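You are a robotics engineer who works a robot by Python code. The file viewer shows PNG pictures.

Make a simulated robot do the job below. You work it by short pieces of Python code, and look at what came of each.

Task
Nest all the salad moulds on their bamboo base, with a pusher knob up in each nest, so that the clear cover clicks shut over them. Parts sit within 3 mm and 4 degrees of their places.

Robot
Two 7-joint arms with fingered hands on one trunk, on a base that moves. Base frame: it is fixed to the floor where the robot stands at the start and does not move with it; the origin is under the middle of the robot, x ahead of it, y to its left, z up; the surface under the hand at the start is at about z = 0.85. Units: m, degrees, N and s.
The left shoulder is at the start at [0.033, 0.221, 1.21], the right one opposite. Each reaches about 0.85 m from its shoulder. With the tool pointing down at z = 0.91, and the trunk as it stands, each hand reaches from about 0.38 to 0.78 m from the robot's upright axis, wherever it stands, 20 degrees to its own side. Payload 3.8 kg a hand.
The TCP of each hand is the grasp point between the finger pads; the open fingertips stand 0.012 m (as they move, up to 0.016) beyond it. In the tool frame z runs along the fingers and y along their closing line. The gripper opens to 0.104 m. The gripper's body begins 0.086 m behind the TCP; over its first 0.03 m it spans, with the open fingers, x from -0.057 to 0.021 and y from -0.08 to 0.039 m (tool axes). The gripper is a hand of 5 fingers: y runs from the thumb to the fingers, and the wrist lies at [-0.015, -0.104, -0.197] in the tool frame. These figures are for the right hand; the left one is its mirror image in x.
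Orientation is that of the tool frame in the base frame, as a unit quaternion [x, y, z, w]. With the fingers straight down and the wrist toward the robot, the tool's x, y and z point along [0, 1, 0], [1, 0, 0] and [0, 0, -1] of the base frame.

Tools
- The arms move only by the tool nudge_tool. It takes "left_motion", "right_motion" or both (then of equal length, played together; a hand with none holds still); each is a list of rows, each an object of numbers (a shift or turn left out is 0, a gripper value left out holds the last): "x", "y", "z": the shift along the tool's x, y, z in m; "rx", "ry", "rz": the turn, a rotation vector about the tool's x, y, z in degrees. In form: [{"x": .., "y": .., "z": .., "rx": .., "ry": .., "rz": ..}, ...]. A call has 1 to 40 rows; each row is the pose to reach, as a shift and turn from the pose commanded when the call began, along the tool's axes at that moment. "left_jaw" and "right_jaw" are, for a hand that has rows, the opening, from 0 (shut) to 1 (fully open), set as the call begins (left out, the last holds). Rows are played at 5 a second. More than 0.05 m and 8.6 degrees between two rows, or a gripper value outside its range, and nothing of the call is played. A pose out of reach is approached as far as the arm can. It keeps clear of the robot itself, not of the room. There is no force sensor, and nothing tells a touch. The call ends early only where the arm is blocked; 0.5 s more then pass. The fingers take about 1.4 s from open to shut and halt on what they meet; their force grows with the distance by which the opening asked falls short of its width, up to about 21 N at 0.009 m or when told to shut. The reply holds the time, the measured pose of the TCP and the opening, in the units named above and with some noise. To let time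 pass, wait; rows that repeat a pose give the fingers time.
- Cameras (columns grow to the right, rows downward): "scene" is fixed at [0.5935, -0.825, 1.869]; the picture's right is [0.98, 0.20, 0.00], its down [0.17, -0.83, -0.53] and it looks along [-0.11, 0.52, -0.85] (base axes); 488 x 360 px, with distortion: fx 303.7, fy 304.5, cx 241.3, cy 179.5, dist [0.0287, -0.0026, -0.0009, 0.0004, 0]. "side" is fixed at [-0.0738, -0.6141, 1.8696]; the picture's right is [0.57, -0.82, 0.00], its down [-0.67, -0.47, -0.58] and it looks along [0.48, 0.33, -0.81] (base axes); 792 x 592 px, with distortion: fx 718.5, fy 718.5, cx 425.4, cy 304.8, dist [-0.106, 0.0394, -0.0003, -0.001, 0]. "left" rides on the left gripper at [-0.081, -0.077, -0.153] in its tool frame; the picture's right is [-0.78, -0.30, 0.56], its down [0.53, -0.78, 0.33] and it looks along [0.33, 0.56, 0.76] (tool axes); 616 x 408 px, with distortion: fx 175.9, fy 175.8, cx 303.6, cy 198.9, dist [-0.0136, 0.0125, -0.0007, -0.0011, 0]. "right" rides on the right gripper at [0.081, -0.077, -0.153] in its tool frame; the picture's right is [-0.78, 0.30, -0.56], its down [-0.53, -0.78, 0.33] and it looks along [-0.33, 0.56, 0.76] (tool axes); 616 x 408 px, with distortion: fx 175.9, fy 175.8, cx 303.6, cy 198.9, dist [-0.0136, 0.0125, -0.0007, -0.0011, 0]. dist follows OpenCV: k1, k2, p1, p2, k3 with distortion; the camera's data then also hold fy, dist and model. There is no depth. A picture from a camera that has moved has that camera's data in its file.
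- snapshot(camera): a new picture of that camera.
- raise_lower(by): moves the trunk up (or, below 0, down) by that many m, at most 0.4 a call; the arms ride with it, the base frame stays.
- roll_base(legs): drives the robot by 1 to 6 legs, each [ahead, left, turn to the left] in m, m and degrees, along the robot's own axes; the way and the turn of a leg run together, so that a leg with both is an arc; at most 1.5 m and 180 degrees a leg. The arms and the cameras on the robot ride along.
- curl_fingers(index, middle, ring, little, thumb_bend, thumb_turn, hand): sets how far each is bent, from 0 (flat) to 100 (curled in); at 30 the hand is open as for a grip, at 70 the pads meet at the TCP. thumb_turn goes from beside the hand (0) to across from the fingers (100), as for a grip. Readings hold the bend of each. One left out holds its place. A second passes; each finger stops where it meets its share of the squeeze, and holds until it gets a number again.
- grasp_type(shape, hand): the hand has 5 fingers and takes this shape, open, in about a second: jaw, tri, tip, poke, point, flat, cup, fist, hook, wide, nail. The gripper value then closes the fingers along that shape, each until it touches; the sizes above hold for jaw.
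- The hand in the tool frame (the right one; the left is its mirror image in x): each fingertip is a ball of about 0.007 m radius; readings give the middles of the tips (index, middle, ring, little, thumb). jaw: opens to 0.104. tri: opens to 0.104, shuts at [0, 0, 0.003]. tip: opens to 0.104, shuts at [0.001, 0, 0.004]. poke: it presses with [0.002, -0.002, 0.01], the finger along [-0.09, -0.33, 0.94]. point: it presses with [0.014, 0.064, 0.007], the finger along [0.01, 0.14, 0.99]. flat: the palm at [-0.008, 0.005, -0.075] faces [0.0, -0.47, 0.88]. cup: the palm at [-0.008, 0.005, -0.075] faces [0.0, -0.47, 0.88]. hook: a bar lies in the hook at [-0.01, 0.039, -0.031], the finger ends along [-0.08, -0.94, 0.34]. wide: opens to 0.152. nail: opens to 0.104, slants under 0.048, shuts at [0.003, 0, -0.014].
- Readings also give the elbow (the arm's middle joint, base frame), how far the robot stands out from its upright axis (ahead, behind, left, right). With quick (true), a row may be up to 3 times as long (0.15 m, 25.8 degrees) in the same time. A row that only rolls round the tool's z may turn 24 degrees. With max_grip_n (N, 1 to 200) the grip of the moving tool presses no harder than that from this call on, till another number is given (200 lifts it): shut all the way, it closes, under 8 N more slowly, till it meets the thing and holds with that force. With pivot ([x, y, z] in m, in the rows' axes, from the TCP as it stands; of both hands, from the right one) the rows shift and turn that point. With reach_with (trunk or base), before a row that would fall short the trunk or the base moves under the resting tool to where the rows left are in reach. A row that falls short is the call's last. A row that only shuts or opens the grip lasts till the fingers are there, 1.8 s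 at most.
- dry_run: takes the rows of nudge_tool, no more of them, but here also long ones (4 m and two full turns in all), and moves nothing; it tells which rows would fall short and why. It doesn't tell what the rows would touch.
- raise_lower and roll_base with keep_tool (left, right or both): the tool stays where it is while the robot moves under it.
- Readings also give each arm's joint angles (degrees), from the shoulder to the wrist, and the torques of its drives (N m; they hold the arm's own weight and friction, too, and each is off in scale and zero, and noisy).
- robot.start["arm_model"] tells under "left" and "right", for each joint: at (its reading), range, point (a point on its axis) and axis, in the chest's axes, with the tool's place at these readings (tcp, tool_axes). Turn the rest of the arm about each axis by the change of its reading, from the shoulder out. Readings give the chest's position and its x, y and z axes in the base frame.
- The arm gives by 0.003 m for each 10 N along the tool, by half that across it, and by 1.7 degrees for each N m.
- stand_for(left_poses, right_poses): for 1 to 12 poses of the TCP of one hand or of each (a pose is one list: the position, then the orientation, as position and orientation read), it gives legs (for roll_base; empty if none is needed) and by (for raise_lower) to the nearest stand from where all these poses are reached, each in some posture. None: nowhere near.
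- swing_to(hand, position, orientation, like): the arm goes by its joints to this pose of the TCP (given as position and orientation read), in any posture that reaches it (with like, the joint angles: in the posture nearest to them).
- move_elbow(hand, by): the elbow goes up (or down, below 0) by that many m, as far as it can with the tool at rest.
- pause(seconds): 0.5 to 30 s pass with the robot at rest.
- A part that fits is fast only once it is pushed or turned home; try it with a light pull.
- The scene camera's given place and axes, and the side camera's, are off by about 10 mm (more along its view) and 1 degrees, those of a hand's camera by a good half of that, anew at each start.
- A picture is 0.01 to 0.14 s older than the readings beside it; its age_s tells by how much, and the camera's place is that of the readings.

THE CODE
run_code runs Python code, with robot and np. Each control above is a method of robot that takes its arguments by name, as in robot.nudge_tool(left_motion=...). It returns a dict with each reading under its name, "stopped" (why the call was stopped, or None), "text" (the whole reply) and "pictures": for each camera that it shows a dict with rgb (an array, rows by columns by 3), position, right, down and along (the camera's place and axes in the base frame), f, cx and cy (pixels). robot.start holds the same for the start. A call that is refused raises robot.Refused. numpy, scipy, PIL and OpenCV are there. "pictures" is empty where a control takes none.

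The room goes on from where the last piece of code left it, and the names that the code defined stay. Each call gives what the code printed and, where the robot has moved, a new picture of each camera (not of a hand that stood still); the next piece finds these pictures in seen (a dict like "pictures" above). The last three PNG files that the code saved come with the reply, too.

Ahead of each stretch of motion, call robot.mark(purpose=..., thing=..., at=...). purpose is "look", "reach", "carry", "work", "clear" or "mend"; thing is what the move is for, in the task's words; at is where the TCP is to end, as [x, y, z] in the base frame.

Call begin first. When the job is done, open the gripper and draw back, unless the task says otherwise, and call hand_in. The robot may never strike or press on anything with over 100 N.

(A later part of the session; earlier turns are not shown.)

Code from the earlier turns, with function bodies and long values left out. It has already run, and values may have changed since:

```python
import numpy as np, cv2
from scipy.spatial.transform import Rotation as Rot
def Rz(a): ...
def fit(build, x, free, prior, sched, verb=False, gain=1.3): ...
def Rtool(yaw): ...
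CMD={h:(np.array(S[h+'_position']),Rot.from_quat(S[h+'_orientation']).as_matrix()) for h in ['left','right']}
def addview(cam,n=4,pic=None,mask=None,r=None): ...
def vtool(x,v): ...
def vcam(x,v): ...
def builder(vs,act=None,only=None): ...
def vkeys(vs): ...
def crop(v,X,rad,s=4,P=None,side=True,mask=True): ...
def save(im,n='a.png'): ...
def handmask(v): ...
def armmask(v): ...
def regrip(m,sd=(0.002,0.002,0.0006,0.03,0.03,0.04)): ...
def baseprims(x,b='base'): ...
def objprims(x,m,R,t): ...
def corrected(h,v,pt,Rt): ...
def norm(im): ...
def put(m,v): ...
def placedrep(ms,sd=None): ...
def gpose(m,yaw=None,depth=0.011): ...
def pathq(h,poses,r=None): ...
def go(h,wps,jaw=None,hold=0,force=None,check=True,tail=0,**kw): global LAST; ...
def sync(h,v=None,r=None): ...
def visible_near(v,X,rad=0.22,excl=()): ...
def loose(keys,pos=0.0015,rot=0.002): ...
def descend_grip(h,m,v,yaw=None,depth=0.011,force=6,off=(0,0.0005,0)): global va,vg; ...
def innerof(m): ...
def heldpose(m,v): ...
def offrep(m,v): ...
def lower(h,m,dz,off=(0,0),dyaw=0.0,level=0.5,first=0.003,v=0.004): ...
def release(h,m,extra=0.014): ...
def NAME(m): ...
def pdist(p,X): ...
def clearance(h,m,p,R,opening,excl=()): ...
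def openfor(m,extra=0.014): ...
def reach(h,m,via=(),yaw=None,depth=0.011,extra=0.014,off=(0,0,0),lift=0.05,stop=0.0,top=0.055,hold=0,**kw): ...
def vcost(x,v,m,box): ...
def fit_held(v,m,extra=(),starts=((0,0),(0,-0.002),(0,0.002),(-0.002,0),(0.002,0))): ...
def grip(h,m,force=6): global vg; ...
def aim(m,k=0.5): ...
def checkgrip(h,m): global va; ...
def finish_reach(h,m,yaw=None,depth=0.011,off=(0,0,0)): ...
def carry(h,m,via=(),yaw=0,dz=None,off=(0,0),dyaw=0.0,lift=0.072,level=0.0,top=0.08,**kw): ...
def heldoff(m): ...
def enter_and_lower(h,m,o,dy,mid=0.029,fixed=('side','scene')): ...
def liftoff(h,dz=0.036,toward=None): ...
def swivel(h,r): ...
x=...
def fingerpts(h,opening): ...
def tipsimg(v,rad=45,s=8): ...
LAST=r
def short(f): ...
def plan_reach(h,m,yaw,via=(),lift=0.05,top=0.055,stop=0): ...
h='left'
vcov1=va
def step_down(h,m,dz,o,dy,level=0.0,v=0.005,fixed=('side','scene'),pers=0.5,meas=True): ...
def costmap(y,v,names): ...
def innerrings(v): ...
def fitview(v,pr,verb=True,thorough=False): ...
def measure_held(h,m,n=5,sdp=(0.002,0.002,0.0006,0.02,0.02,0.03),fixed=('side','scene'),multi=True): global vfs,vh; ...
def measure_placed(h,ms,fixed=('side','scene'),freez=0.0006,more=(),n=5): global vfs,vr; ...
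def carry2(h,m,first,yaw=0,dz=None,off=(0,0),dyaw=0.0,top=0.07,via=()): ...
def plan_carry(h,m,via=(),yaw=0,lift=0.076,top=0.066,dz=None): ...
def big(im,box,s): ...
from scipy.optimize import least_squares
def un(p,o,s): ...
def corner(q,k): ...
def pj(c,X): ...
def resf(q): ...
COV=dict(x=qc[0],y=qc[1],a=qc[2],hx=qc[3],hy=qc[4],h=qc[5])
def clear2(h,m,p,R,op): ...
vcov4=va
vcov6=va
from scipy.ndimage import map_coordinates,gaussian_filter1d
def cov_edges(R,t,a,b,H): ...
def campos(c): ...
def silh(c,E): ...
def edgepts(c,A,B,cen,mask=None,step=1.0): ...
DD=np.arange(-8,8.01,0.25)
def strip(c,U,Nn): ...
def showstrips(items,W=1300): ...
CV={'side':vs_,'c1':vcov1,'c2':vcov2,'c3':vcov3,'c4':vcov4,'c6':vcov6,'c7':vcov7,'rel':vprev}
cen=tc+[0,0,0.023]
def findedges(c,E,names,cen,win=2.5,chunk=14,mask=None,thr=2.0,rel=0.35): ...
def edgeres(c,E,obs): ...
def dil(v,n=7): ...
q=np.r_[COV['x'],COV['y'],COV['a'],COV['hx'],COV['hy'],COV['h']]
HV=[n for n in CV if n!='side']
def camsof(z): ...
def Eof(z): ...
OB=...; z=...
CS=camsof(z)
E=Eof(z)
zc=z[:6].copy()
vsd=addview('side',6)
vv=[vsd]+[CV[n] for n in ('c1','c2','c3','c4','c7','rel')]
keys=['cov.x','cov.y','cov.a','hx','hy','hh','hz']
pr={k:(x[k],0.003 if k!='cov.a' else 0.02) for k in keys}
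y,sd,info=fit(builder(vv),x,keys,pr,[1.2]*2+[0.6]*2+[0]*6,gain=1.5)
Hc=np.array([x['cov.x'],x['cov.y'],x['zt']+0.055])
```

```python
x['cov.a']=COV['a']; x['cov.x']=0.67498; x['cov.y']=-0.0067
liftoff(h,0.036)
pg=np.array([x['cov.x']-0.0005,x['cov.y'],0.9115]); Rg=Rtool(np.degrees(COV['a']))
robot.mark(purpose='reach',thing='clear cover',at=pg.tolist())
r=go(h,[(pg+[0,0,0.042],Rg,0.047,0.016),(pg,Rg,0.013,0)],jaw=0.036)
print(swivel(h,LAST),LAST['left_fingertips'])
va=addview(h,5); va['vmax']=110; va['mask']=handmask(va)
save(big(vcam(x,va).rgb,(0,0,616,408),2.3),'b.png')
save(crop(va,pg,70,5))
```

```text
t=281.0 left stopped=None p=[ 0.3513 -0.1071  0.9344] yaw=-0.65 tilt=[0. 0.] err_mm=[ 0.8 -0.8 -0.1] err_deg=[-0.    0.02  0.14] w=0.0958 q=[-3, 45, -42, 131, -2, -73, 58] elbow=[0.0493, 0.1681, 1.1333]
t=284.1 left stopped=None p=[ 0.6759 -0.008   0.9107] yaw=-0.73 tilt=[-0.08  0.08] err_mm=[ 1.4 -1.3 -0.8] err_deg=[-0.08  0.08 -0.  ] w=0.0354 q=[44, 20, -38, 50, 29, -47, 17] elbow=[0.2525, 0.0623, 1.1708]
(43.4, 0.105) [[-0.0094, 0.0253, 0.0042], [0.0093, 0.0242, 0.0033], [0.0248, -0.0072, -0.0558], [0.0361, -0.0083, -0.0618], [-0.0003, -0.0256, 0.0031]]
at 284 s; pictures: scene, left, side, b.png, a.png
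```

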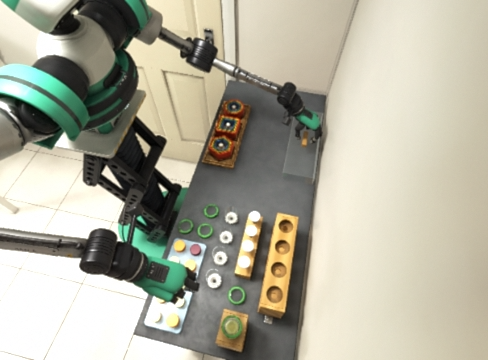

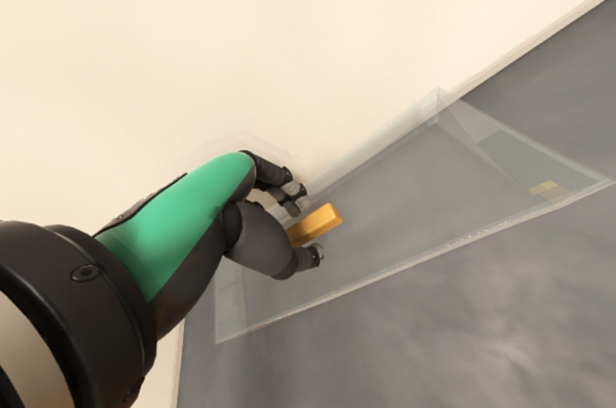

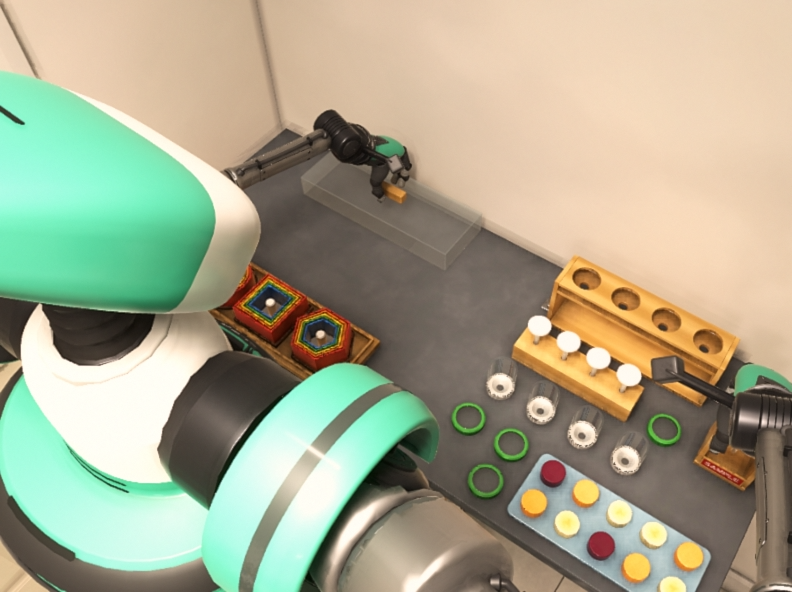

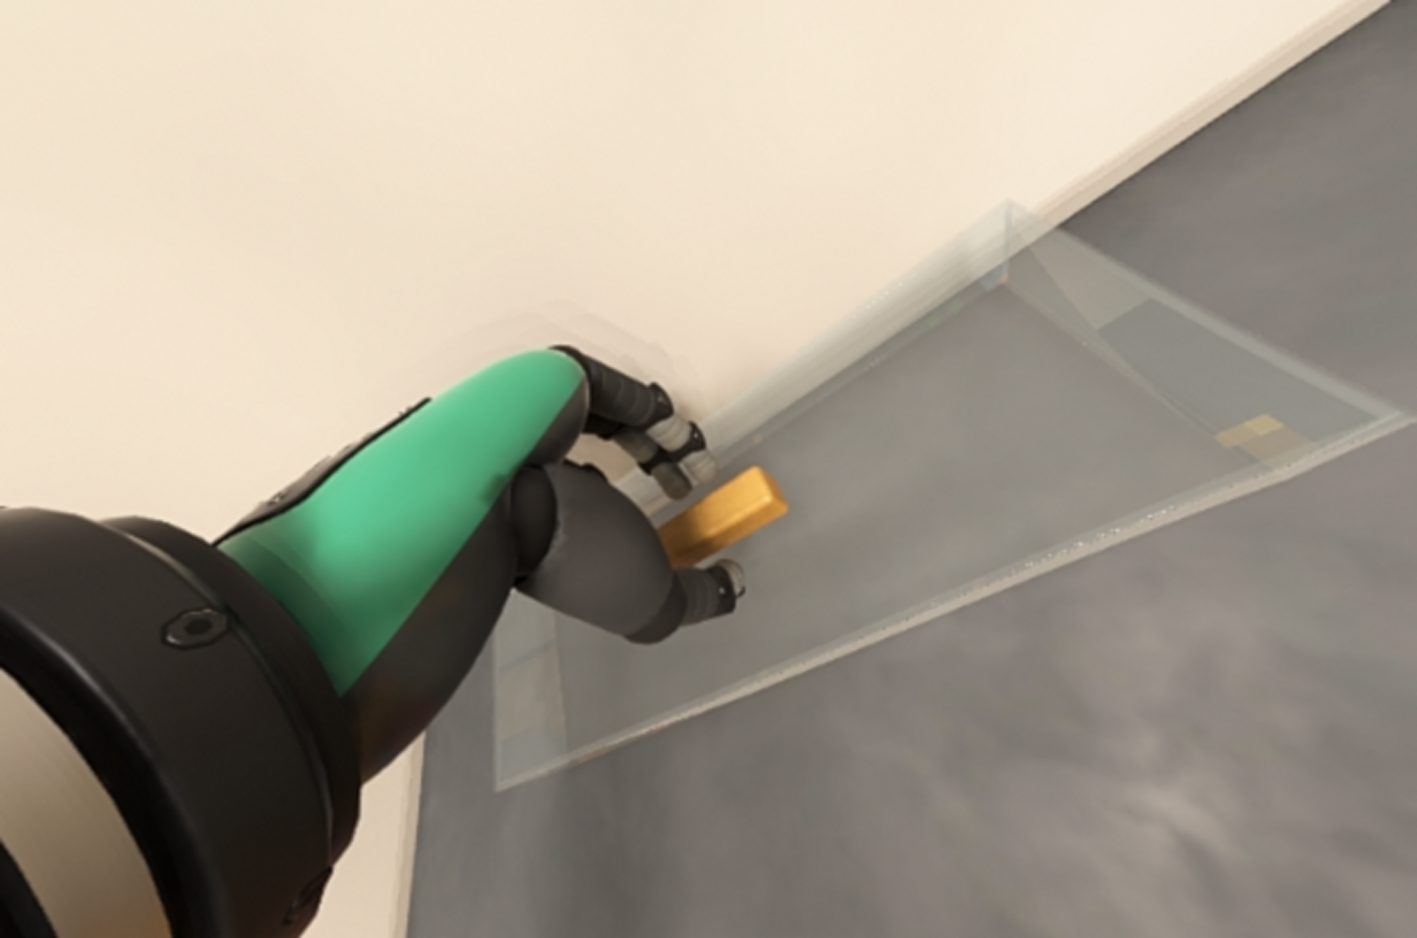

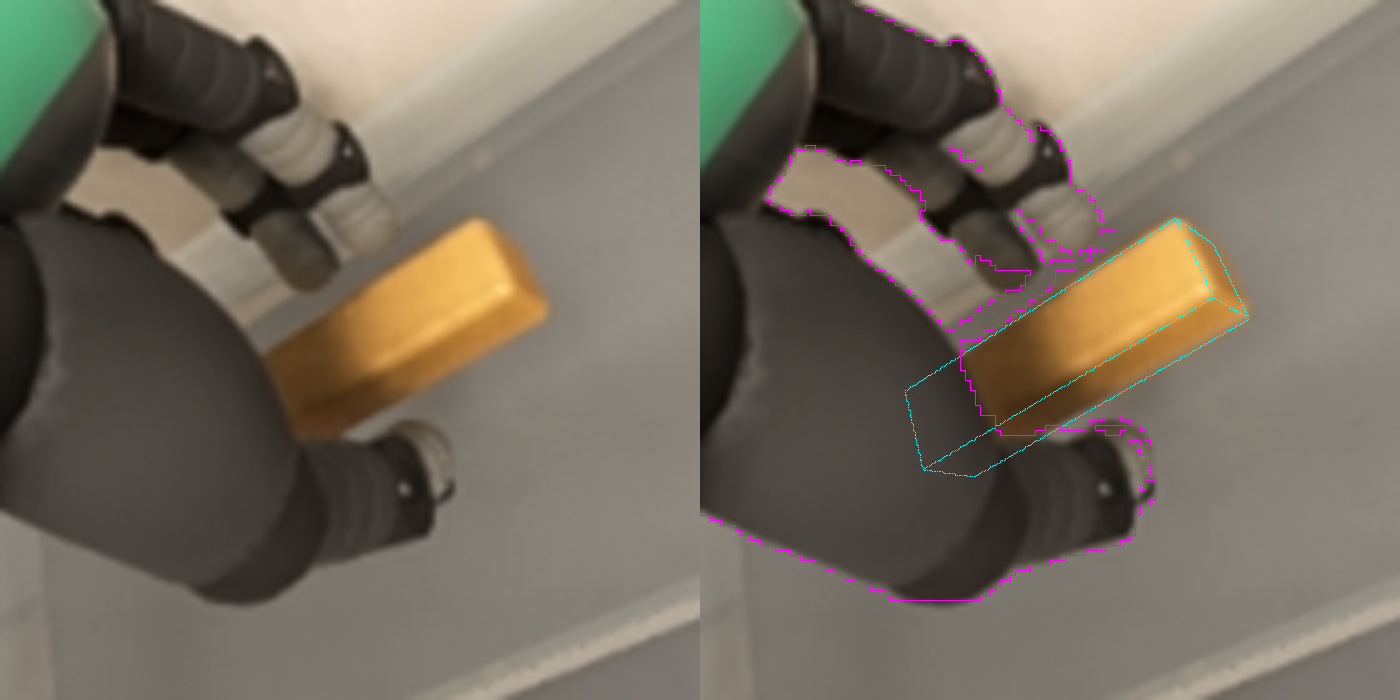

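```python
print(va['id'], va['cam'], type(va['pic']), va['vmax'])
print(short(findedges))
```

```text
v277_ left <class 'dict'> 110

 <MAKE_CELL g> 
 <LIST 0> ->out 
 names <GET_ITER > <EXTENDED_ARG 2> <FOR_ITER to L16> ->k 
 edgepts + NULL c, E k <B_SUBSCR > 0 <B_SUBSCR > E, k <B_SUBSCR > 1 <B_SUBSCR > cen <CALL 4> ->e 
 e <POP_JUMP_IF_NOT_NONE to L2> <JUMP_BACKWARD to L1> 
 e <UNPACK_SEQUENCE 3> ->s, U ->Nn strip + NULL c, U Nn <CALL 3> ->S_ max + NULL 1 len + NULL s <CALL 1> chunk <B_OP //> <CALL 2> ->n 
 np array_split + NULL|self np arange + NULL|self len + NULL s <CALL 1> <CALL 1> n <CALL 2> <GET_ITER > <EXTENDED_ARG 2> <FOR_ITER to L15> ->idx 
 mask <POP_JUMP_IF_NONE to L4> mask np round + NULL|self U idx 1 <TUPLE 2> <B_SUBSCR > <CALL 1> astype + NULL|self int <CALL 1> np round + NULL|self U idx 0 <TUPLE 2> <B_SUBSCR > <CALL 1> astype + NULL|self int <CALL 1> <TUPLE 2> <B_SUBSCR > any + NULL|self <CALL 0> <TO_BOOL > <POP_JUMP_IF_FALSE to L4> <JUMP_BACKWARD to L3> 
 gaussian_filter1d + NULL S_ None None <SLICE 2> idx <TUPLE 2> <B_SUBSCR > mean + NULL|self 1 <CALL 1> 1.6 0 ('axis',) <CALL_KW 3> ->pr np linalg norm + NULL|self np gradient + NULL|self pr 0.25 0 ('axis',) <CALL_KW 3> 1 ('axis',) <CALL_KW 2> ->g 
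 range + NULL 1 len + NULL DD <CALL 1> 1 <B_OP -> <CALL 2> <GET_ITER > i <SWAP 2> <LIST 0> <SWAP 2> <GET_ITER > <FOR_ITER to L9> ->i abs + NULL DD i <B_SUBSCR > <CALL 1> win <COMPARE_OP bool(<=)> <POP_JUMP_IF_TRUE to L6> <JUMP_BACKWARD to L5> g i <B_SUBSCR > g i 1 <B_OP -> <B_SUBSCR > <COMPARE_OP bool(>=)> <POP_JUMP_IF_TRUE to L7> <JUMP_BACKWARD to L5> g i <B_SUBSCR > g i 1 <B_OP +> <B_SUBSCR > <COMPARE_OP bool(>)> <POP_JUMP_IF_TRUE to L8> <JUMP_BACKWARD to L5> i <LIST_APPEND 2> <JUMP_BACKWARD to L5> <END_FOR > ->ii ->i 
 ii <TO_BOOL > <POP_JUMP_IF_TRUE to L10> <EXTENDED_ARG 1> <JUMP_BACKWARD to L3> 
 max + NULL g <TUPLE 1> <code object <genexpr> at 0x7f85c93c2b30, file "code138", line 13> <MAKE_FUNCTION > <SET_FUNCTION_ATTRIBUTE closure> ii <GET_ITER > <CALL 0> <CALL 1> ->gm ii <GET_ITER > i <SWAP 2> <LIST 0> <SWAP 2> <GET_ITER > <FOR_ITER to L13> ->i g i <B_SUBSCR > max + NULL thr, rel gm <B_OP *> <CALL 2> <COMPARE_OP bool(>)> <POP_JUMP_IF_TRUE to L12> <JUMP_BACKWARD to L11> i <LIST_APPEND 2> <JUMP_BACKWARD to L11> <END_FOR > ->ii ->i 
 ii <TO_BOOL > <POP_JUMP_IF_TRUE to L14> <EXTENDED_ARG 1> <JUMP_BACKWARD to L3> 
 ii -1 <B_SUBSCR > ->i DD i <B_SUBSCR > 0.125 g i 1 <B_OP -> <B_SUBSCR > g i 1 <B_OP +> <B_SUBSCR > <B_OP -> <B_OP *> g i 1 <B_OP -> <B_SUBSCR > 2 g i <B_SUBSCR > <B_OP *> <B_OP -> g i 1 <B_OP +> <B_SUBSCR > <B_OP +> <B_OP /> <B_OP +> ->d 
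 idx len + NULL idx <CALL 1> 2 <B_OP //> <B_SUBSCR > ->j out append + NULL|self dict + NULL k, s j <B_SUBSCR > U j <B_SUBSCR > d Nn j <B_SUBSCR > <B_OP *> <B_OP +> Nn j <B_SUBSCR > d g i <B_SUBSCR > ('k', 's', 'u', 'n', 'd', 'g') <CALL_KW 6> <CALL 1> <EXTENDED_ARG 2> <JUMP_BACKWARD to L3> 
 <END_FOR > <EXTENDED_ARG 2> <JUMP_BACKWARD to L1> 
 <END_FOR > 
 out <RETURN_VALUE > 
 <SWAP 2> 
 <SWAP 2> ->i <RERAISE 0> 
 <SWAP 2> 
 <SWAP 2> ->i <RERAISE 0>
at 284 s; pictures: none, as the robot has not moved
```

```python
for f in [vtool, vcam, vkeys, edgeres, cov_edges, silh, addview, dil, loose]:
    print('==',f.__name__)
    r=short(f)
    if r: print(r)
```

```text
== vtool

 toolof + NULL v 'c0' <B_SUBSCR > v 'cam' <B_SUBSCR > <CALL 2> <UNPACK_SEQUENCE 2> ->p, R np array + NULL|self range + NULL 6 <CALL 1> <GET_ITER > j <SWAP 2> <LIST 0> <SWAP 2> <GET_ITER > <FOR_ITER to L2> ->j, x v 'id' <B_SUBSCR > str + NULL j <CALL 1> <B_OP +> <B_SUBSCR > <LIST_APPEND 2> <JUMP_BACKWARD to L1> <END_FOR > <SWAP 2> ->j <CALL 1> ->d 
 p, d None 3 <B_SLICE > <B_OP +> Rot from_rotvec + NULL|self d 3 None <B_SLICE > <CALL 1> as_matrix + NULL|self <CALL 0> R <B_OP @> <TUPLE 2> <RETURN_VALUE > 
 <SWAP 2> 
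 <SWAP 2> ->j <RERAISE 0>
== vcam

 v 'cam' <B_SUBSCR > ->c range + NULL 6 <CALL 1> <GET_ITER > j <SWAP 2> <LIST 0> <SWAP 2> <GET_ITER > <FOR_ITER to L2> ->j, x c <FORMAT_SIMPLE > j <FORMAT_SIMPLE > <STRING 2> <B_SUBSCR > <LIST_APPEND 2> <JUMP_BACKWARD to L1> <END_FOR > ->d ->j 
 c ('side', 'scene') <CONTAINS_OP 0> <POP_JUMP_IF_FALSE to L3> v 'c0' <B_SUBSCR > mod + NULL|self d <CALL 1> <RETURN_VALUE > 
 vtool + NULL x, v <CALL 2> <UNPACK_SEQUENCE 2> ->p, R v 'c0' <B_SUBSCR > mod + NULL|self np zeros + NULL|self 6 <CALL 1> <CALL 1> ->k, p R MOUNT c <B_SUBSCR > 0 <B_SUBSCR > <B_OP @> <B_OP +> k ->t R MOUNT c <B_SUBSCR > 1 <B_SUBSCR > <B_OP @> k ->R k apply + NULL|self d <CALL 1> k <RETURN_VALUE > 
 <SWAP 2> 
 <SWAP 2> ->j <RERAISE 0>
== vkeys
vs <GET_ITER > v j <SWAP 3> <LIST 0> <SWAP 2> <GET_ITER > <FOR_ITER to L5> ->v, v 'cam' <B_SUBSCR > ('left', 'right') <CONTAINS_OP 0> <POP_JUMP_IF_TRUE to L2> <JUMP_BACKWARD to L1> range + NULL 6 <CALL 1> <GET_ITER > <GET_ITER > <FOR_ITER to L4> ->j, v 'id' <B_SUBSCR > str + NULL j <CALL 1> <B_OP +> <LIST_APPEND 3> <JUMP_BACKWARD to L3> <END_FOR > <JUMP_BACKWARD to L1> <END_FOR > <SWAP 3> ->j ->v <RETURN_VALUE > 
 <SWAP 2> 
 <SWAP 3> ->j ->v <RERAISE 0>
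== edgeres

 obs <TO_BOOL > <POP_JUMP_IF_TRUE to L1> np zeros + NULL|self 0 <CALL 1> <RETURN_VALUE > 
 np array + NULL|self obs <GET_ITER > o <SWAP 2> <LIST 0> <SWAP 2> <GET_ITER > <FOR_ITER to L3> ->o, E o 'k' <B_SUBSCR > <B_SUBSCR > 0 <B_SUBSCR > E, o 'k' <B_SUBSCR > <B_SUBSCR > 1 <B_SUBSCR > E, o 'k' <B_SUBSCR > <B_SUBSCR > 0 <B_SUBSCR > <B_OP -> o 's' <B_SUBSCR > <B_OP *> <B_OP +> <LIST_APPEND 2> <JUMP_BACKWARD to L2> <END_FOR > <SWAP 2> ->o <CALL 1> ->X 
 pj + NULL c, X <CALL 2> np array + NULL|self obs <GET_ITER > o <SWAP 2> <LIST 0> <SWAP 2> <GET_ITER > <FOR_ITER to L5> ->o, o 'u' <B_SUBSCR > <LIST_APPEND 2> <JUMP_BACKWARD to L4> <END_FOR > <SWAP 2> ->o <CALL 1> <B_OP -> np array + NULL|self obs <GET_ITER > o <SWAP 2> <LIST 0> <SWAP 2> <GET_ITER > <FOR_ITER to L7> ->o, o 'n' <B_SUBSCR > <LIST_APPEND 2> <JUMP_BACKWARD to L6> <END_FOR > <SWAP 2> ->o <CALL 1> <B_OP *> sum + NULL|self 1 <CALL 1> <RETURN_VALUE > 
 <SWAP 2> 
 <SWAP 2> ->o <RERAISE 0> 
 <SWAP 2> 
 <SWAP 2> ->o <RERAISE 0> 
 <SWAP 2> 
 <SWAP 2> ->o <RERAISE 0>
== cov_edges

 <MAKE_CELL R> <MAKE_CELL t> <MAKE_CELL a> <MAKE_CELL b> <MAKE_CELL H> 
 H R a b t <TUPLE 5> <code object <lambda> at 0x7f85c90d4030, file "code137", line 4> <MAKE_FUNCTION > <SET_FUNCTION_ATTRIBUTE closure> ->C 
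 <MAP 0> ->E 
 ((0, 'bot'), (1, 'top')) <GET_ITER > <FOR_ITER to L2> <UNPACK_SEQUENCE 2> ->sz, nz 
 C -1 -1 sz <CALL 3> C -1 1 sz <CALL 3> R <LIST 0> (-1, 0, 0) <LIST_EXTEND 1> <B_OP @> R 0 0 2 sz <B_OP *> 1 <B_OP -> <LIST 3> <B_OP @> <TUPLE 4> E, nz '-x' <B_OP +> -> C 1 -1 sz <CALL 3> C 1 1 sz <CALL 3> R <LIST 0> (1, 0, 0) <LIST_EXTEND 1> <B_OP @> R 0 0 2 sz <B_OP *> 1 <B_OP -> <LIST 3> <B_OP @> <TUPLE 4> E, nz '+x' <B_OP +> -> 
 C -1 -1 sz <CALL 3> C 1 -1 sz <CALL 3> R <LIST 0> (0, -1, 0) <LIST_EXTEND 1> <B_OP @> R 0 0 2 sz <B_OP *> 1 <B_OP -> <LIST 3> <B_OP @> <TUPLE 4> E, nz '-y' <B_OP +> -> C -1 1 sz <CALL 3> C 1 1 sz <CALL 3> R <LIST 0> (0, 1, 0) <LIST_EXTEND 1> <B_OP @> R 0 0 2 sz <B_OP *> 1 <B_OP -> <LIST 3> <B_OP @> <TUPLE 4> E, nz '+y' <B_OP +> -> <JUMP_BACKWARD to L1> 
 <END_FOR > 
 (-1, 1) <GET_ITER > <FOR_ITER to L6> ->sx 
 (-1, 1) <GET_ITER > <FOR_ITER to L5> ->sy 
 C sx, sy 0 <CALL 3> C sx, sy 1 <CALL 3> R sx 0 0 <LIST 3> <B_OP @> R 0 sy 0 <LIST 3> <B_OP @> <TUPLE 4> E 'ver%+d%+d' sx, sy <TUPLE 2> <B_OP %> -> <JUMP_BACKWARD to L4> 
 <END_FOR > <JUMP_BACKWARD to L3> 
 <END_FOR > 
 E <RETURN_VALUE >
== silh

 campos + NULL c <CALL 1> ->o 
 E items + NULL|self <CALL 0> <GET_ITER > k A B n1 n2 <SWAP 6> <LIST 0> <SWAP 2> <GET_ITER > <FOR_ITER to L3> <UNPACK_SEQUENCE 2> ->k <UNPACK_SEQUENCE 4> ->A, B ->n1, n2 n1, o A <B_OP -> <B_OP @> 0 <COMPARE_OP >> n2, o A <B_OP -> <B_OP @> 0 <COMPARE_OP >> <COMPARE_OP bool(!=)> <POP_JUMP_IF_TRUE to L2> <JUMP_BACKWARD to L1> k <LIST_APPEND 2> <JUMP_BACKWARD to L1> <END_FOR > <SWAP 6> ->n2 ->n1 ->B ->A ->k <RETURN_VALUE > 
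 <SWAP 2> 
 <SWAP 6> ->n2 ->n1 ->B ->A ->k <RERAISE 0>
== addview

 pic <POP_JUMP_IF_NONE to L1> pic <JUMP_FORWARD to L2> snap + NULL cam, n <CALL 2> ->p, r <COPY 1> <TO_BOOL > <POP_JUMP_IF_TRUE to L3> LAST ->r 
 dict + NULL cam, p 'v%d_' len + NULL VIEWS <CALL 1> <B_OP %> dict + NULL WHERE <CALL 1> mask Cam + NULL p <CALL 1> r items + NULL|self <CALL 0> <GET_ITER > k q <SWAP 3> <MAP 0> <SWAP 2> <GET_ITER > <FOR_ITER to L6> <UNPACK_SEQUENCE 2> ->k, q k 'pictures' <COMPARE_OP bool(!=)> <POP_JUMP_IF_TRUE to L5> <JUMP_BACKWARD to L4> k, q <MAP_ADD 2> <JUMP_BACKWARD to L4> <END_FOR > <SWAP 3> ->q ->k ('cam', 'pic', 'id', 'where', 'mask', 'c0', 'r') <CALL_KW 7> ->v 
 VIEWS append + NULL|self v <CALL 1> 
 cam ('left', 'right') <CONTAINS_OP 0> <POP_JUMP_IF_FALSE to L11> 
 range + NULL 6 <CALL 1> <GET_ITER > <FOR_ITER to L10> ->j 0.0 x v 'id' <B_SUBSCR > str + NULL j <CALL 1> <B_OP +> -> 0 j 3 <COMPARE_OP bool(<)> <POP_JUMP_IF_FALSE to L8> 0.0006 <JUMP_FORWARD to L9> 0.0015 <TUPLE 2> prior v 'id' <B_SUBSCR > str + NULL j <CALL 1> <B_OP +> -> <JUMP_BACKWARD to L7> <END_FOR > 
 mask <POP_JUMP_IF_NOT_NONE to L11> handmask + NULL v <CALL 1> v 'mask' -> 
 v <RETURN_VALUE > 
 <SWAP 2> 
 <SWAP 3> ->q ->k <RERAISE 0>
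== dil

 v 'mask' <B_SUBSCR > <POP_JUMP_IF_NOT_NONE to L1> None <RETURN_VALUE > cv2 dilate + NULL|self v 'mask' <B_SUBSCR > np ones + NULL|self n, n <TUPLE 2> np uint8 <CALL 2> <CALL 2> <RETURN_VALUE >
== loose
keys <GET_ITER > k <SWAP 2> <MAP 0> <SWAP 2> <GET_ITER > <FOR_ITER to L4> ->k, k 0 k -1 <B_SUBSCR > '012' <CONTAINS_OP 0> <POP_JUMP_IF_FALSE to L2> pos <JUMP_FORWARD to L3> rot <TUPLE 2> <MAP_ADD 2> <JUMP_BACKWARD to L1> <END_FOR > <SWAP 2> ->k <RETURN_VALUE > 
 <SWAP 2> 
 <SWAP 2> ->k <RERAISE 0>
at 284 s; pictures: none, as the robot has not moved
```

```python
def drawE(v,c,E,names=None,s=2,box=None,col=(255,0,255),obs=None):
    im=np.ascontiguousarray(np.clip(v['pic']['rgb'],0,255).astype(np.uint8))
    H,W=im.shape[:2]
    if box is None: box=(0,0,W,H)
    x0,y0,x1,y1=box
    o=cv2.resize(im[y0:y1,x0:x1],None,fx=s,fy=s,interpolation=cv2.INTER_CUBIC)
    for k in (names or E.keys()):
        A,B=E[k][0],E[k][1]
        X=A[None]+np.linspace(0,1,60)[:,None]*(B-A)[None]
        U=pj(c,X)
        for u in U:
            if np.all(np.isfinite(u)) and abs(u[0])<5000 and abs(u[1])<5000:
                cv2.circle(o,(int(round((u[0]-x0+0.5)*s-0.5)),int(round((u[1]-y0+0.5)*s-0.5))),1,col,-1)
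    if obs:
        for ob in obs:
            u=ob['u']; cv2.circle(o,(int(round((u[0]-x0+0.5)*s-0.5)),int(round((u[1]-y0+0.5)*s-0.5))),2,(0,255,0),1)
    return o
c=vcam(x,va)
R0=Rz(np.degrees(x['cov.a'])) if False else Rot.from_rotvec([0,0,x['cov.a']]).as_matrix()
E=cov_edges(R0,np.array([x['cov.x'],x['cov.y'],0.8504]),0.0611,0.170,0.04585)
print(silh(c,E))
save(drawE(va,c,E,silh(c,E)),'a.png')
save(drawE(va,c,{},None),'b.png')
print(vtool(x,va))
```

```text
['bot-x', 'top+x', 'top-y', 'top+y', 'ver-1-1', 'ver-1+1']
(array([ 0.6762, -0.0084,  0.909 ]), array([[ 0.0136,  0.9999, -0.0023],
       [ 0.9999, -0.0136, -0.0012],
       [-0.0012, -0.0022, -1.    ]]))
at 284 s; pictures: a.png, b.png
```

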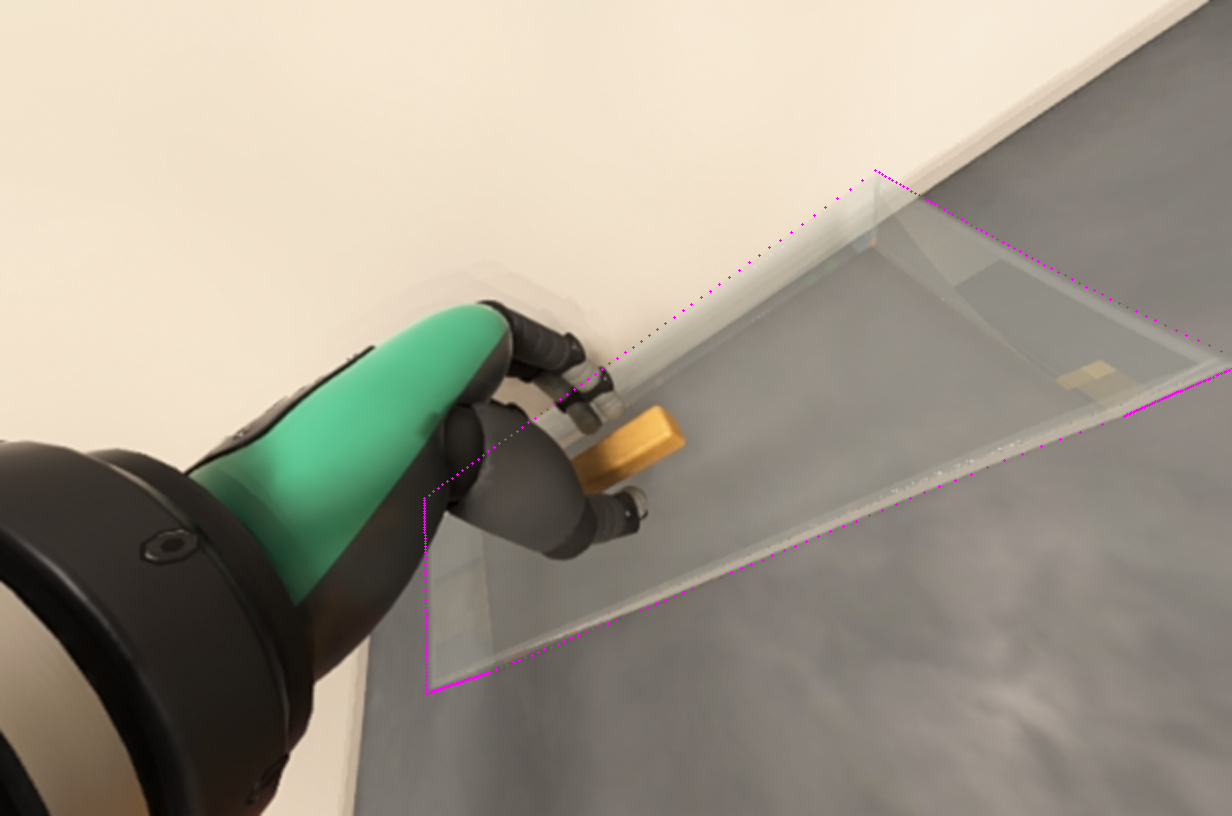

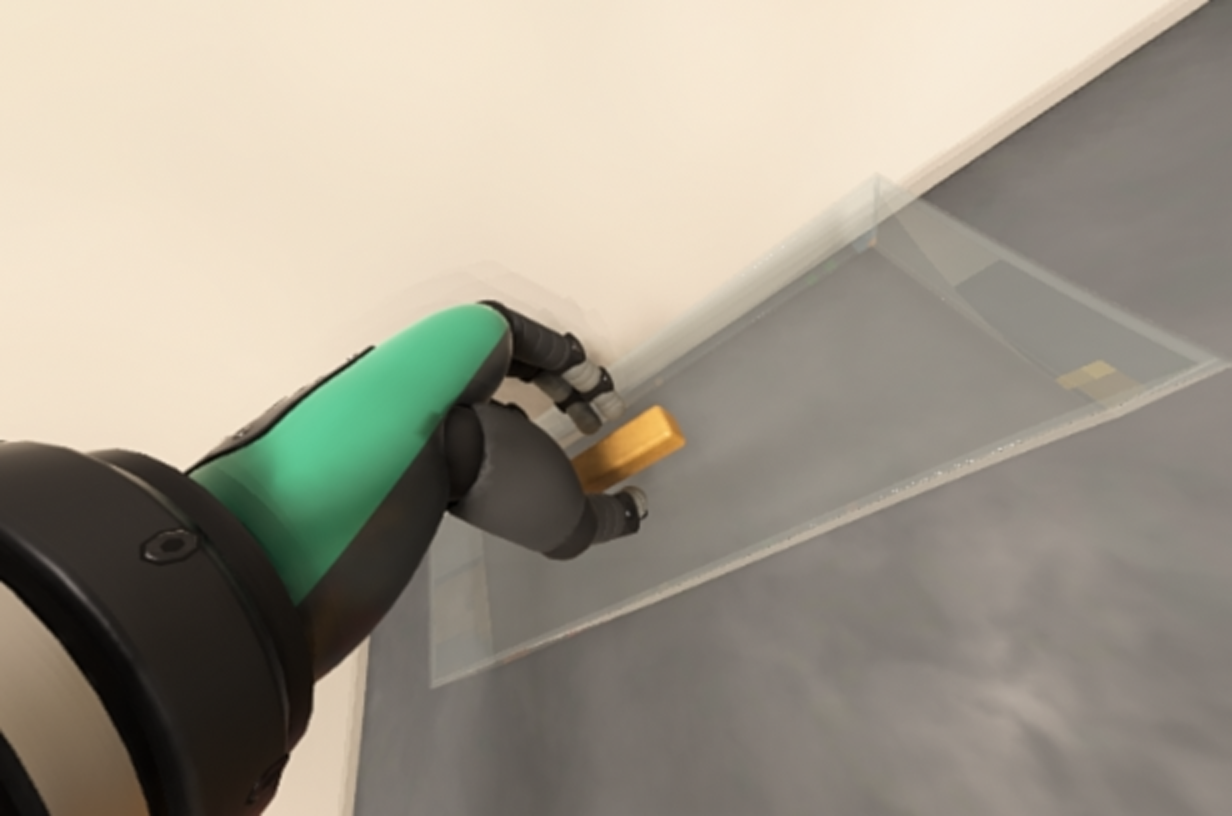

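```python
from scipy.optimize import least_squares
def setv(v,d):
    xx=dict(x)
    for j in range(6): xx[v['id']+str(j)]=d[j]
    return xx
tc=np.array([x['cov.x'],x['cov.y'],0.8504]); Rc=Rot.from_rotvec([0,0,x['cov.a']]).as_matrix()
d=np.array([-0.0017,0.0017,0.0025,0,0,0.])
cen=tc+np.array([0,0,0.023])
mk=dil(va)
for it,win in enumerate([3.0,2.0,1.5]):
    c=vcam(setv(va,d),va)
    E=cov_edges(Rc,tc,0.0611,0.170,0.04585)
    obs=findedges(c,E,silh(c,E),cen,win=win,chunk=12,mask=mk,thr=1.0)
    f=lambda d: np.r_[edgeres(vcam(setv(va,d),va),E,obs)/0.35, d[:3]/0.003, d[3:]/0.003]
    s=least_squares(f,d,loss='cauchy',x_scale=1e-3); d=s.x
    r=edgeres(vcam(setv(va,d),va),E,obs)
    print(len(obs),np.round(d*1000,2),np.median(abs(r)))
for k in silh(c,E):
    print(k,np.round([ri for ri,o in zip(r,obs) if o['k']==k],1))
C=np.linalg.inv(s.jac.T@s.jac); print(np.sqrt(np.diag(C))*1000)
print(vtool(setv(va,d),va))
c=vcam(setv(va,d),va)
save(drawE(va,c,E,silh(c,E),obs=obs),'a.png')
dva=d.copy()
```

```text
63 [-1.23  0.49  1.94  3.24 -3.47  3.59] 0.06516534178167431
63 [-1.25  0.48  1.94  3.27 -3.71  3.62] 0.05189237438425427
60 [-1.26  0.48  1.94  3.27 -3.85  3.62] 0.05122069632398639
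bot-x [-0.  -0.  -0.  -0.  -0.  -0.  -0.  -0.  -0.  -0.  -0.  -0.  -0.  -0.  -0.  -0.  -0.1 -0.1 -0.  -0.1  0.1  0.3  0.7  1.3  1.6 -0.  -0.1]
top+x [-0.1 -0.   0.2  0.  -0.2 -0.2 -0.2  0.   0.2  0.1  0.  -0.6]
top-y [ 0.6 -0.1 -0.2 -0.2 -0.2 -0.   0.   0.4  0.1  0.1  0.1  0.1]
top+y [ 0.4 -0.1 -0.   0. ]
ver-1-1 [ 0.1  0.  -0. ]
ver-1+1 [1.4 0. ]
[0.1971 0.235  0.1526 1.6971 3.1127 0.6543]
(array([ 0.6749, -0.0079,  0.911 ]), array([[ 0.01  ,  0.9999,  0.0016],
       [ 0.9999, -0.01  ,  0.0021],
       [ 0.0021,  0.0016, -1.    ]]))
at 284 s; pictures: a.png
```

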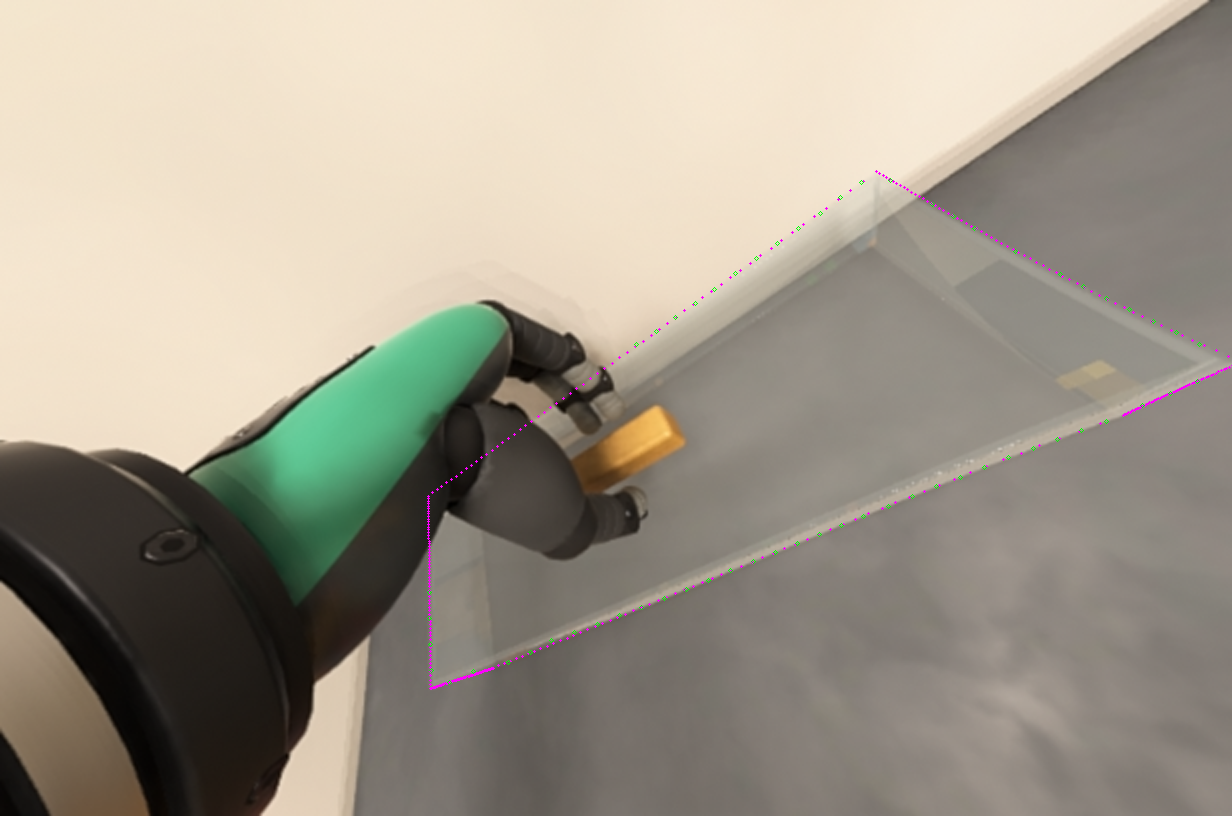

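```python
for j in range(6): x[va['id']+str(j)]=dva[j]
h='left'
r=go(h,None,jaw=0,force=20)
print(LAST['text'][:1500])
vg=addview('left',4); vg['vmax']=110
```

```text
t=285.8 left stopped=None p=[ 0.676  -0.0076  0.9105] yaw=-0.73 tilt=[-0.08  0.08] err_mm=[ 1.5 -0.9 -1. ] err_deg=[-0.08  0.08 -0.  ] w=0.0113 q=[44, 20, -38, 50, 29, -47, 17] elbow=[0.2525, 0.0623, 1.1708]
time: 285.8
left_position: [0.676, -0.0076, 0.9105]
left_orientation: [0.712, 0.703, -0.001, 0.0]
left_width: 0.0113
left_shape: tri
left_bend: [66.0, 67.0, 98.0, 99.0, 64.0, 100.0]
left_fingertips: [[-0.009, 0.0119, 0.004], [0.009, 0.0117, 0.003], [0.0253, -0.0073, -0.0598], [0.0361, -0.0073, -0.0656], [0.0004, -0.0165, 0.0028]]
left_joint angles: [44.3, 20.0, -38.1, 50.4, 28.8, -47.0, 16.9]
left_joint torques: [16.63, 3.27, 2.87, 6.64, -0.18, 0.4, 0.06]
left_elbow: [0.2525, 0.0623, 1.1708]
right_position: [0.4123, -0.6889, 1.1316]
right_orientation: [0.705, 0.709, 0.0, 0.002]
right_width: 0.0344
right_shape: tri
right_bend: [56.0, 57.0, 95.0, 96.0, 57.0, 100.0]
right_fingertips: [[0.0082, 0.025, 0.0041], [-0.0101, 0.0254, 0.0038], [-0.0245, -0.0069, -0.0549], [-0.0374, -0.0091, -0.0616], [-0.0001, -0.026, 0.0032]]
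right_joint angles: [32.5, 115.2, -50.4, 120.4, 88.6, -30.6, 19.7]
right_joint torques: [4.39, 10.0, 6.17, -1.95, -0.06, 0.67, 0.05]
right_elbow: [0.0019, -0.7339, 1.4548]
left joints allow a turn about the tool's z of: [30.0, -50.0]
trunk travel left (down, up): [-0.426, 0.03]
robot x, y, heading: [0.0293, -0.2409, 0.0]
stands out: [0.698, 0.346, 0.377, 0.56]
chest position: [0.0017, -0.2407, 1.3571]
chest axes: [[1.0, 0.0021, -0.0035], [-0.0021, 1.0, 0.0001], [0.0035, -0.0001, 1.0]]
at 286 s; pictures: scene, left, side
```

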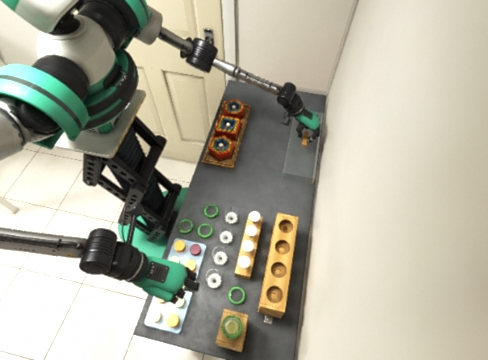

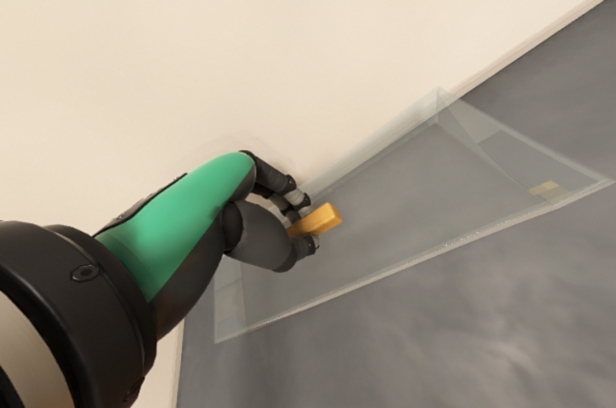

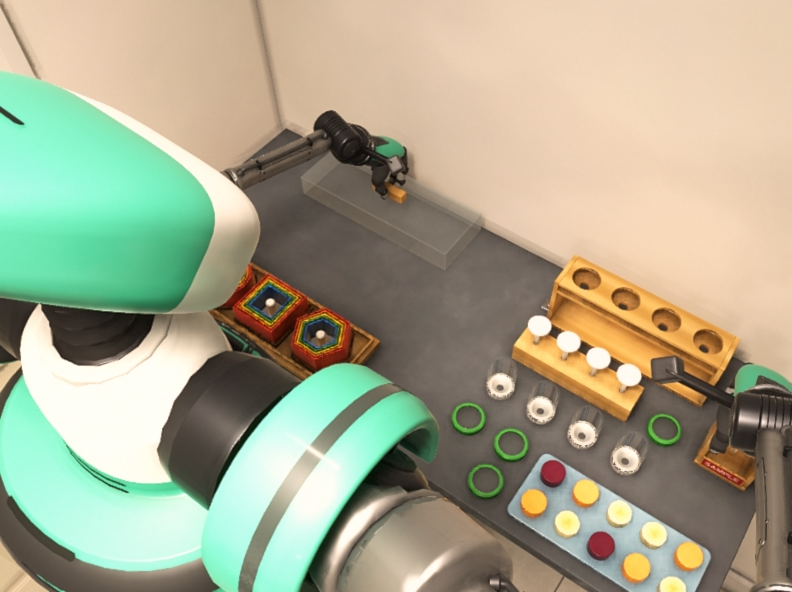

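```python
CA,CB,CH=0.0611,0.170,0.04585
def relpose(v,xx=None):
    return vtool(xx or x,v)
def covE(p,R,q):
    # q: cover in the tool frame: bottom centre (3), rotvec (3) applied to nominal
    Rn=R@Rot.from_rotvec(q[3:]).as_matrix()@RNOM
    t=p+R@q[:3]
    return cov_edges(Rn,t,CA,CB,CH),Rn,t
RNOM=np.array([[0,1,0],[1,0,0],[0,0,-1.]])   # cover axes in the tool frame
def fit_inhand(v,q0,sig=(0.003,0.03),wins=(3.0,2.0,1.5),names=None,thr=1.0,verb=True,extra_mask=None):
    p,R=vtool(x,v); c=vcam(x,v); mk=dil(v)
    if extra_mask is not None: mk=np.maximum(mk,extra_mask)
    q=q0.copy()
    for win in wins:
        E,Rn,t=covE(p,R,q)
        nm=names or silh(c,E)
        obs=findedges(c,E,nm,t+Rn[:,2]*0.023,win=win,chunk=12,mask=mk,thr=thr)
        f=lambda q: np.r_[edgeres(c,covE(p,R,q)[0],obs)/0.3,(q-q0)[:3]/sig[0],(q-q0)[3:]/sig[1]]
        s=least_squares(f,q,loss='cauchy',x_scale=1e-3); q=s.x
    E,Rn,t=covE(p,R,q); r=edgeres(c,E,obs)
    sd=np.sqrt(np.diag(np.linalg.inv(s.jac.T@s.jac)))
    if verb:
        print('q mm',np.round(q[:3]*1000,2),'deg',np.round(np.degrees(q[3:]),2),'sd',np.round(sd[:3]*1000,2),np.round(np.degrees(sd[3:]),2),len(obs))
        for k in nm: print('  ',k,np.round([ri for ri,o in zip(r,obs) if o['k']==k],1))
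    return q,obs,E,c
p,R=vtool(x,va)
q_before=np.r_[R.T@(tc-p), Rot.from_matrix(R.T@Rc@RNOM.T).as_rotvec()]
print(np.round(q_before[:3]*1000,2),np.round(np.degrees(q_before[3:]),2))
qg,obs,E,c=fit_inhand(vg,q_before)
save(drawE(vg,c,E,silh(c,E),obs=obs),'a.png')
```

```text
[ 1.09 -0.04 60.56] [ 0.09 -0.12  0.16]
q mm [ 1.47  0.39 59.94] deg [ 0.22 -0.12  0.25] sd [0.13 0.07 0.13] [0.15 0.08 0.03] 58
   bot-x [ 0.   0.   0.   0.  -0.   0.  -0.  -0.   0.  -0.  -0.  -0.  -0.  -0.  -0.  -0.  -0.  -0.1 -0.1 -0.1 -0.1 -0.   0.3  0.7  1.3 -0. ]
   top+x [-0.  -0.1 -0.   0.1 -0.   0.   0.  -0.2  0.2  0.2 -0.3 -0.4]
   top-y [-0.  -0.1  0.1 -0.2 -0.1  0.1  0.1  1.2  0.1 -1.6  0. ]
   top+y [ 0.1  0.1 -0.1 -0.1]
   ver-1-1 [ 0.1  0.  -0.1]
   ver-1+1 [ 0.2 -0. ]
at 286 s; pictures: a.png
```

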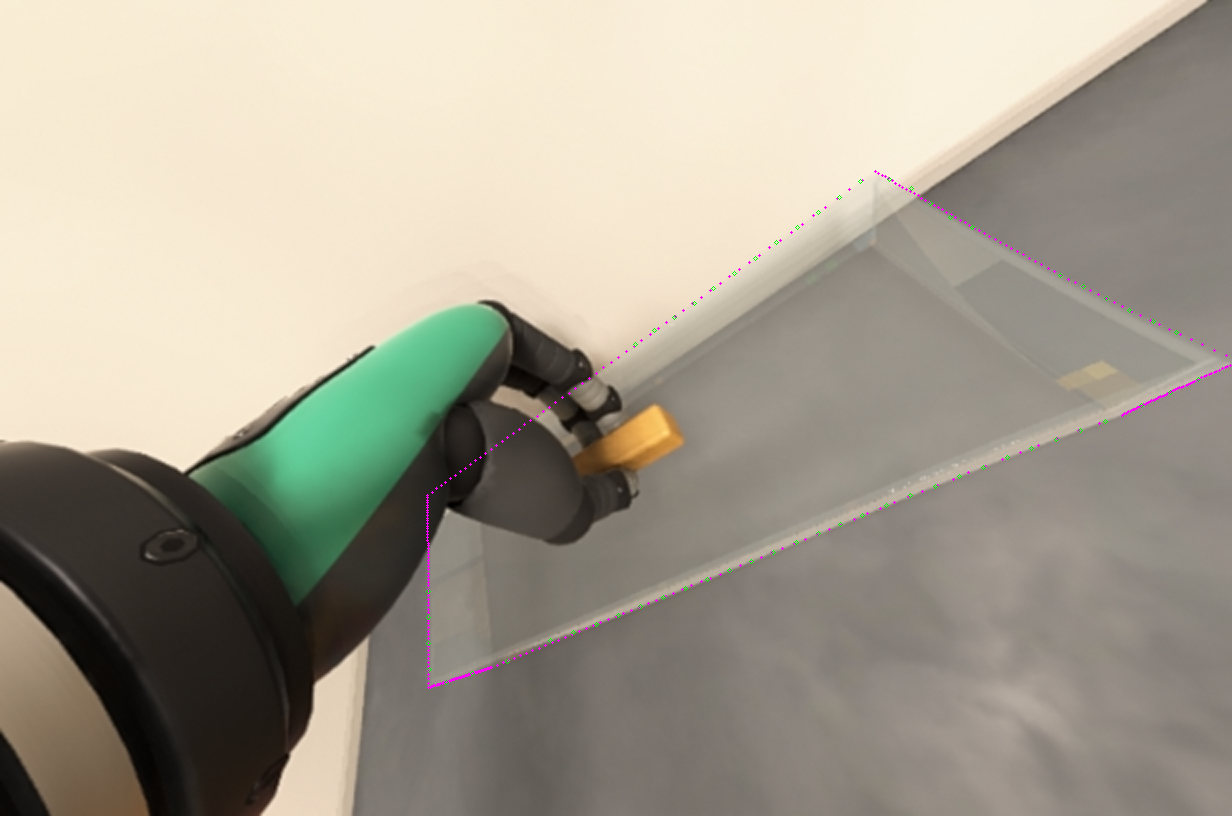

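```python
p0,R0_=CMD[h]
robot.mark(purpose='carry',thing='clear cover',at=[0.354,-0.0035,0.927])
Rt=Rtool(-0.73)
r=go(h,[(np.array([0.6745,-0.0067,0.935]),Rt,0.012,0.015),(np.array([0.60,-0.006,0.985]),Rt,0.025,0)],tail=0)
vl=addview('left',4); vl['vmax']=110
ql,obs,E,c=fit_inhand(vl,qg)
save(drawE(vl,c,E,silh(c,E),obs=obs),'a.png')
print(LAST['left_fingertips'],LAST['left_joint torques'])
```

```text
t=287.7 left stopped=None p=[ 0.6016 -0.0072  0.9835] yaw=-0.73 tilt=[ 0.08 -0.08] err_mm=[ 1.6 -1.2 -1.5] err_deg=[ 0.08 -0.08  0.  ] w=0.0113 q=[33, 36, -35, 88, 29, -64, 29] elbow=[0.1939, 0.1398, 1.1596]
q mm [ 2.75  0.15 58.74] deg [-1.25 -0.84  0.77] sd [0.32 0.16 0.27] [0.25 0.21 0.08] 53
   bot-x [-1.4 -0.9  0.1 -0.2  0.5 -0.4 -0.8 -0.3  0.1  0.5  0.7  1.2  1.6 -1.4 -0.9 -0.4  0.   0.6  1.3 -0.3  0.   0.4  0.9 -0.3]
   top+x [ 0.3  0.3 -0.  -0.2 -0.5 -0.6 -0.9]
   top-y [-0.  -0.1  1.5  1.5 -0.6 -1.  -1.2  0.8  0.6  0.4  0.2  0.1 -0.2 -1.  -0.1]
   top+y [ 0.8 -0.3 -0.   0.5]
   ver-1-1 [1.1 0. ]
   ver-1+1 [-0.7]
[[-0.011, 0.0116, 0.0047], [0.009, 0.0117, 0.003], [0.0254, -0.0053, -0.0646], [0.0375, -0.005, -0.0705], [-0.0004, -0.015, 0.0023]] [15.1, 4.9, 4.85, 6.17, -0.29, 0.46, 0.06]
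at 288 s; pictures: scene, left, side, a.png
```

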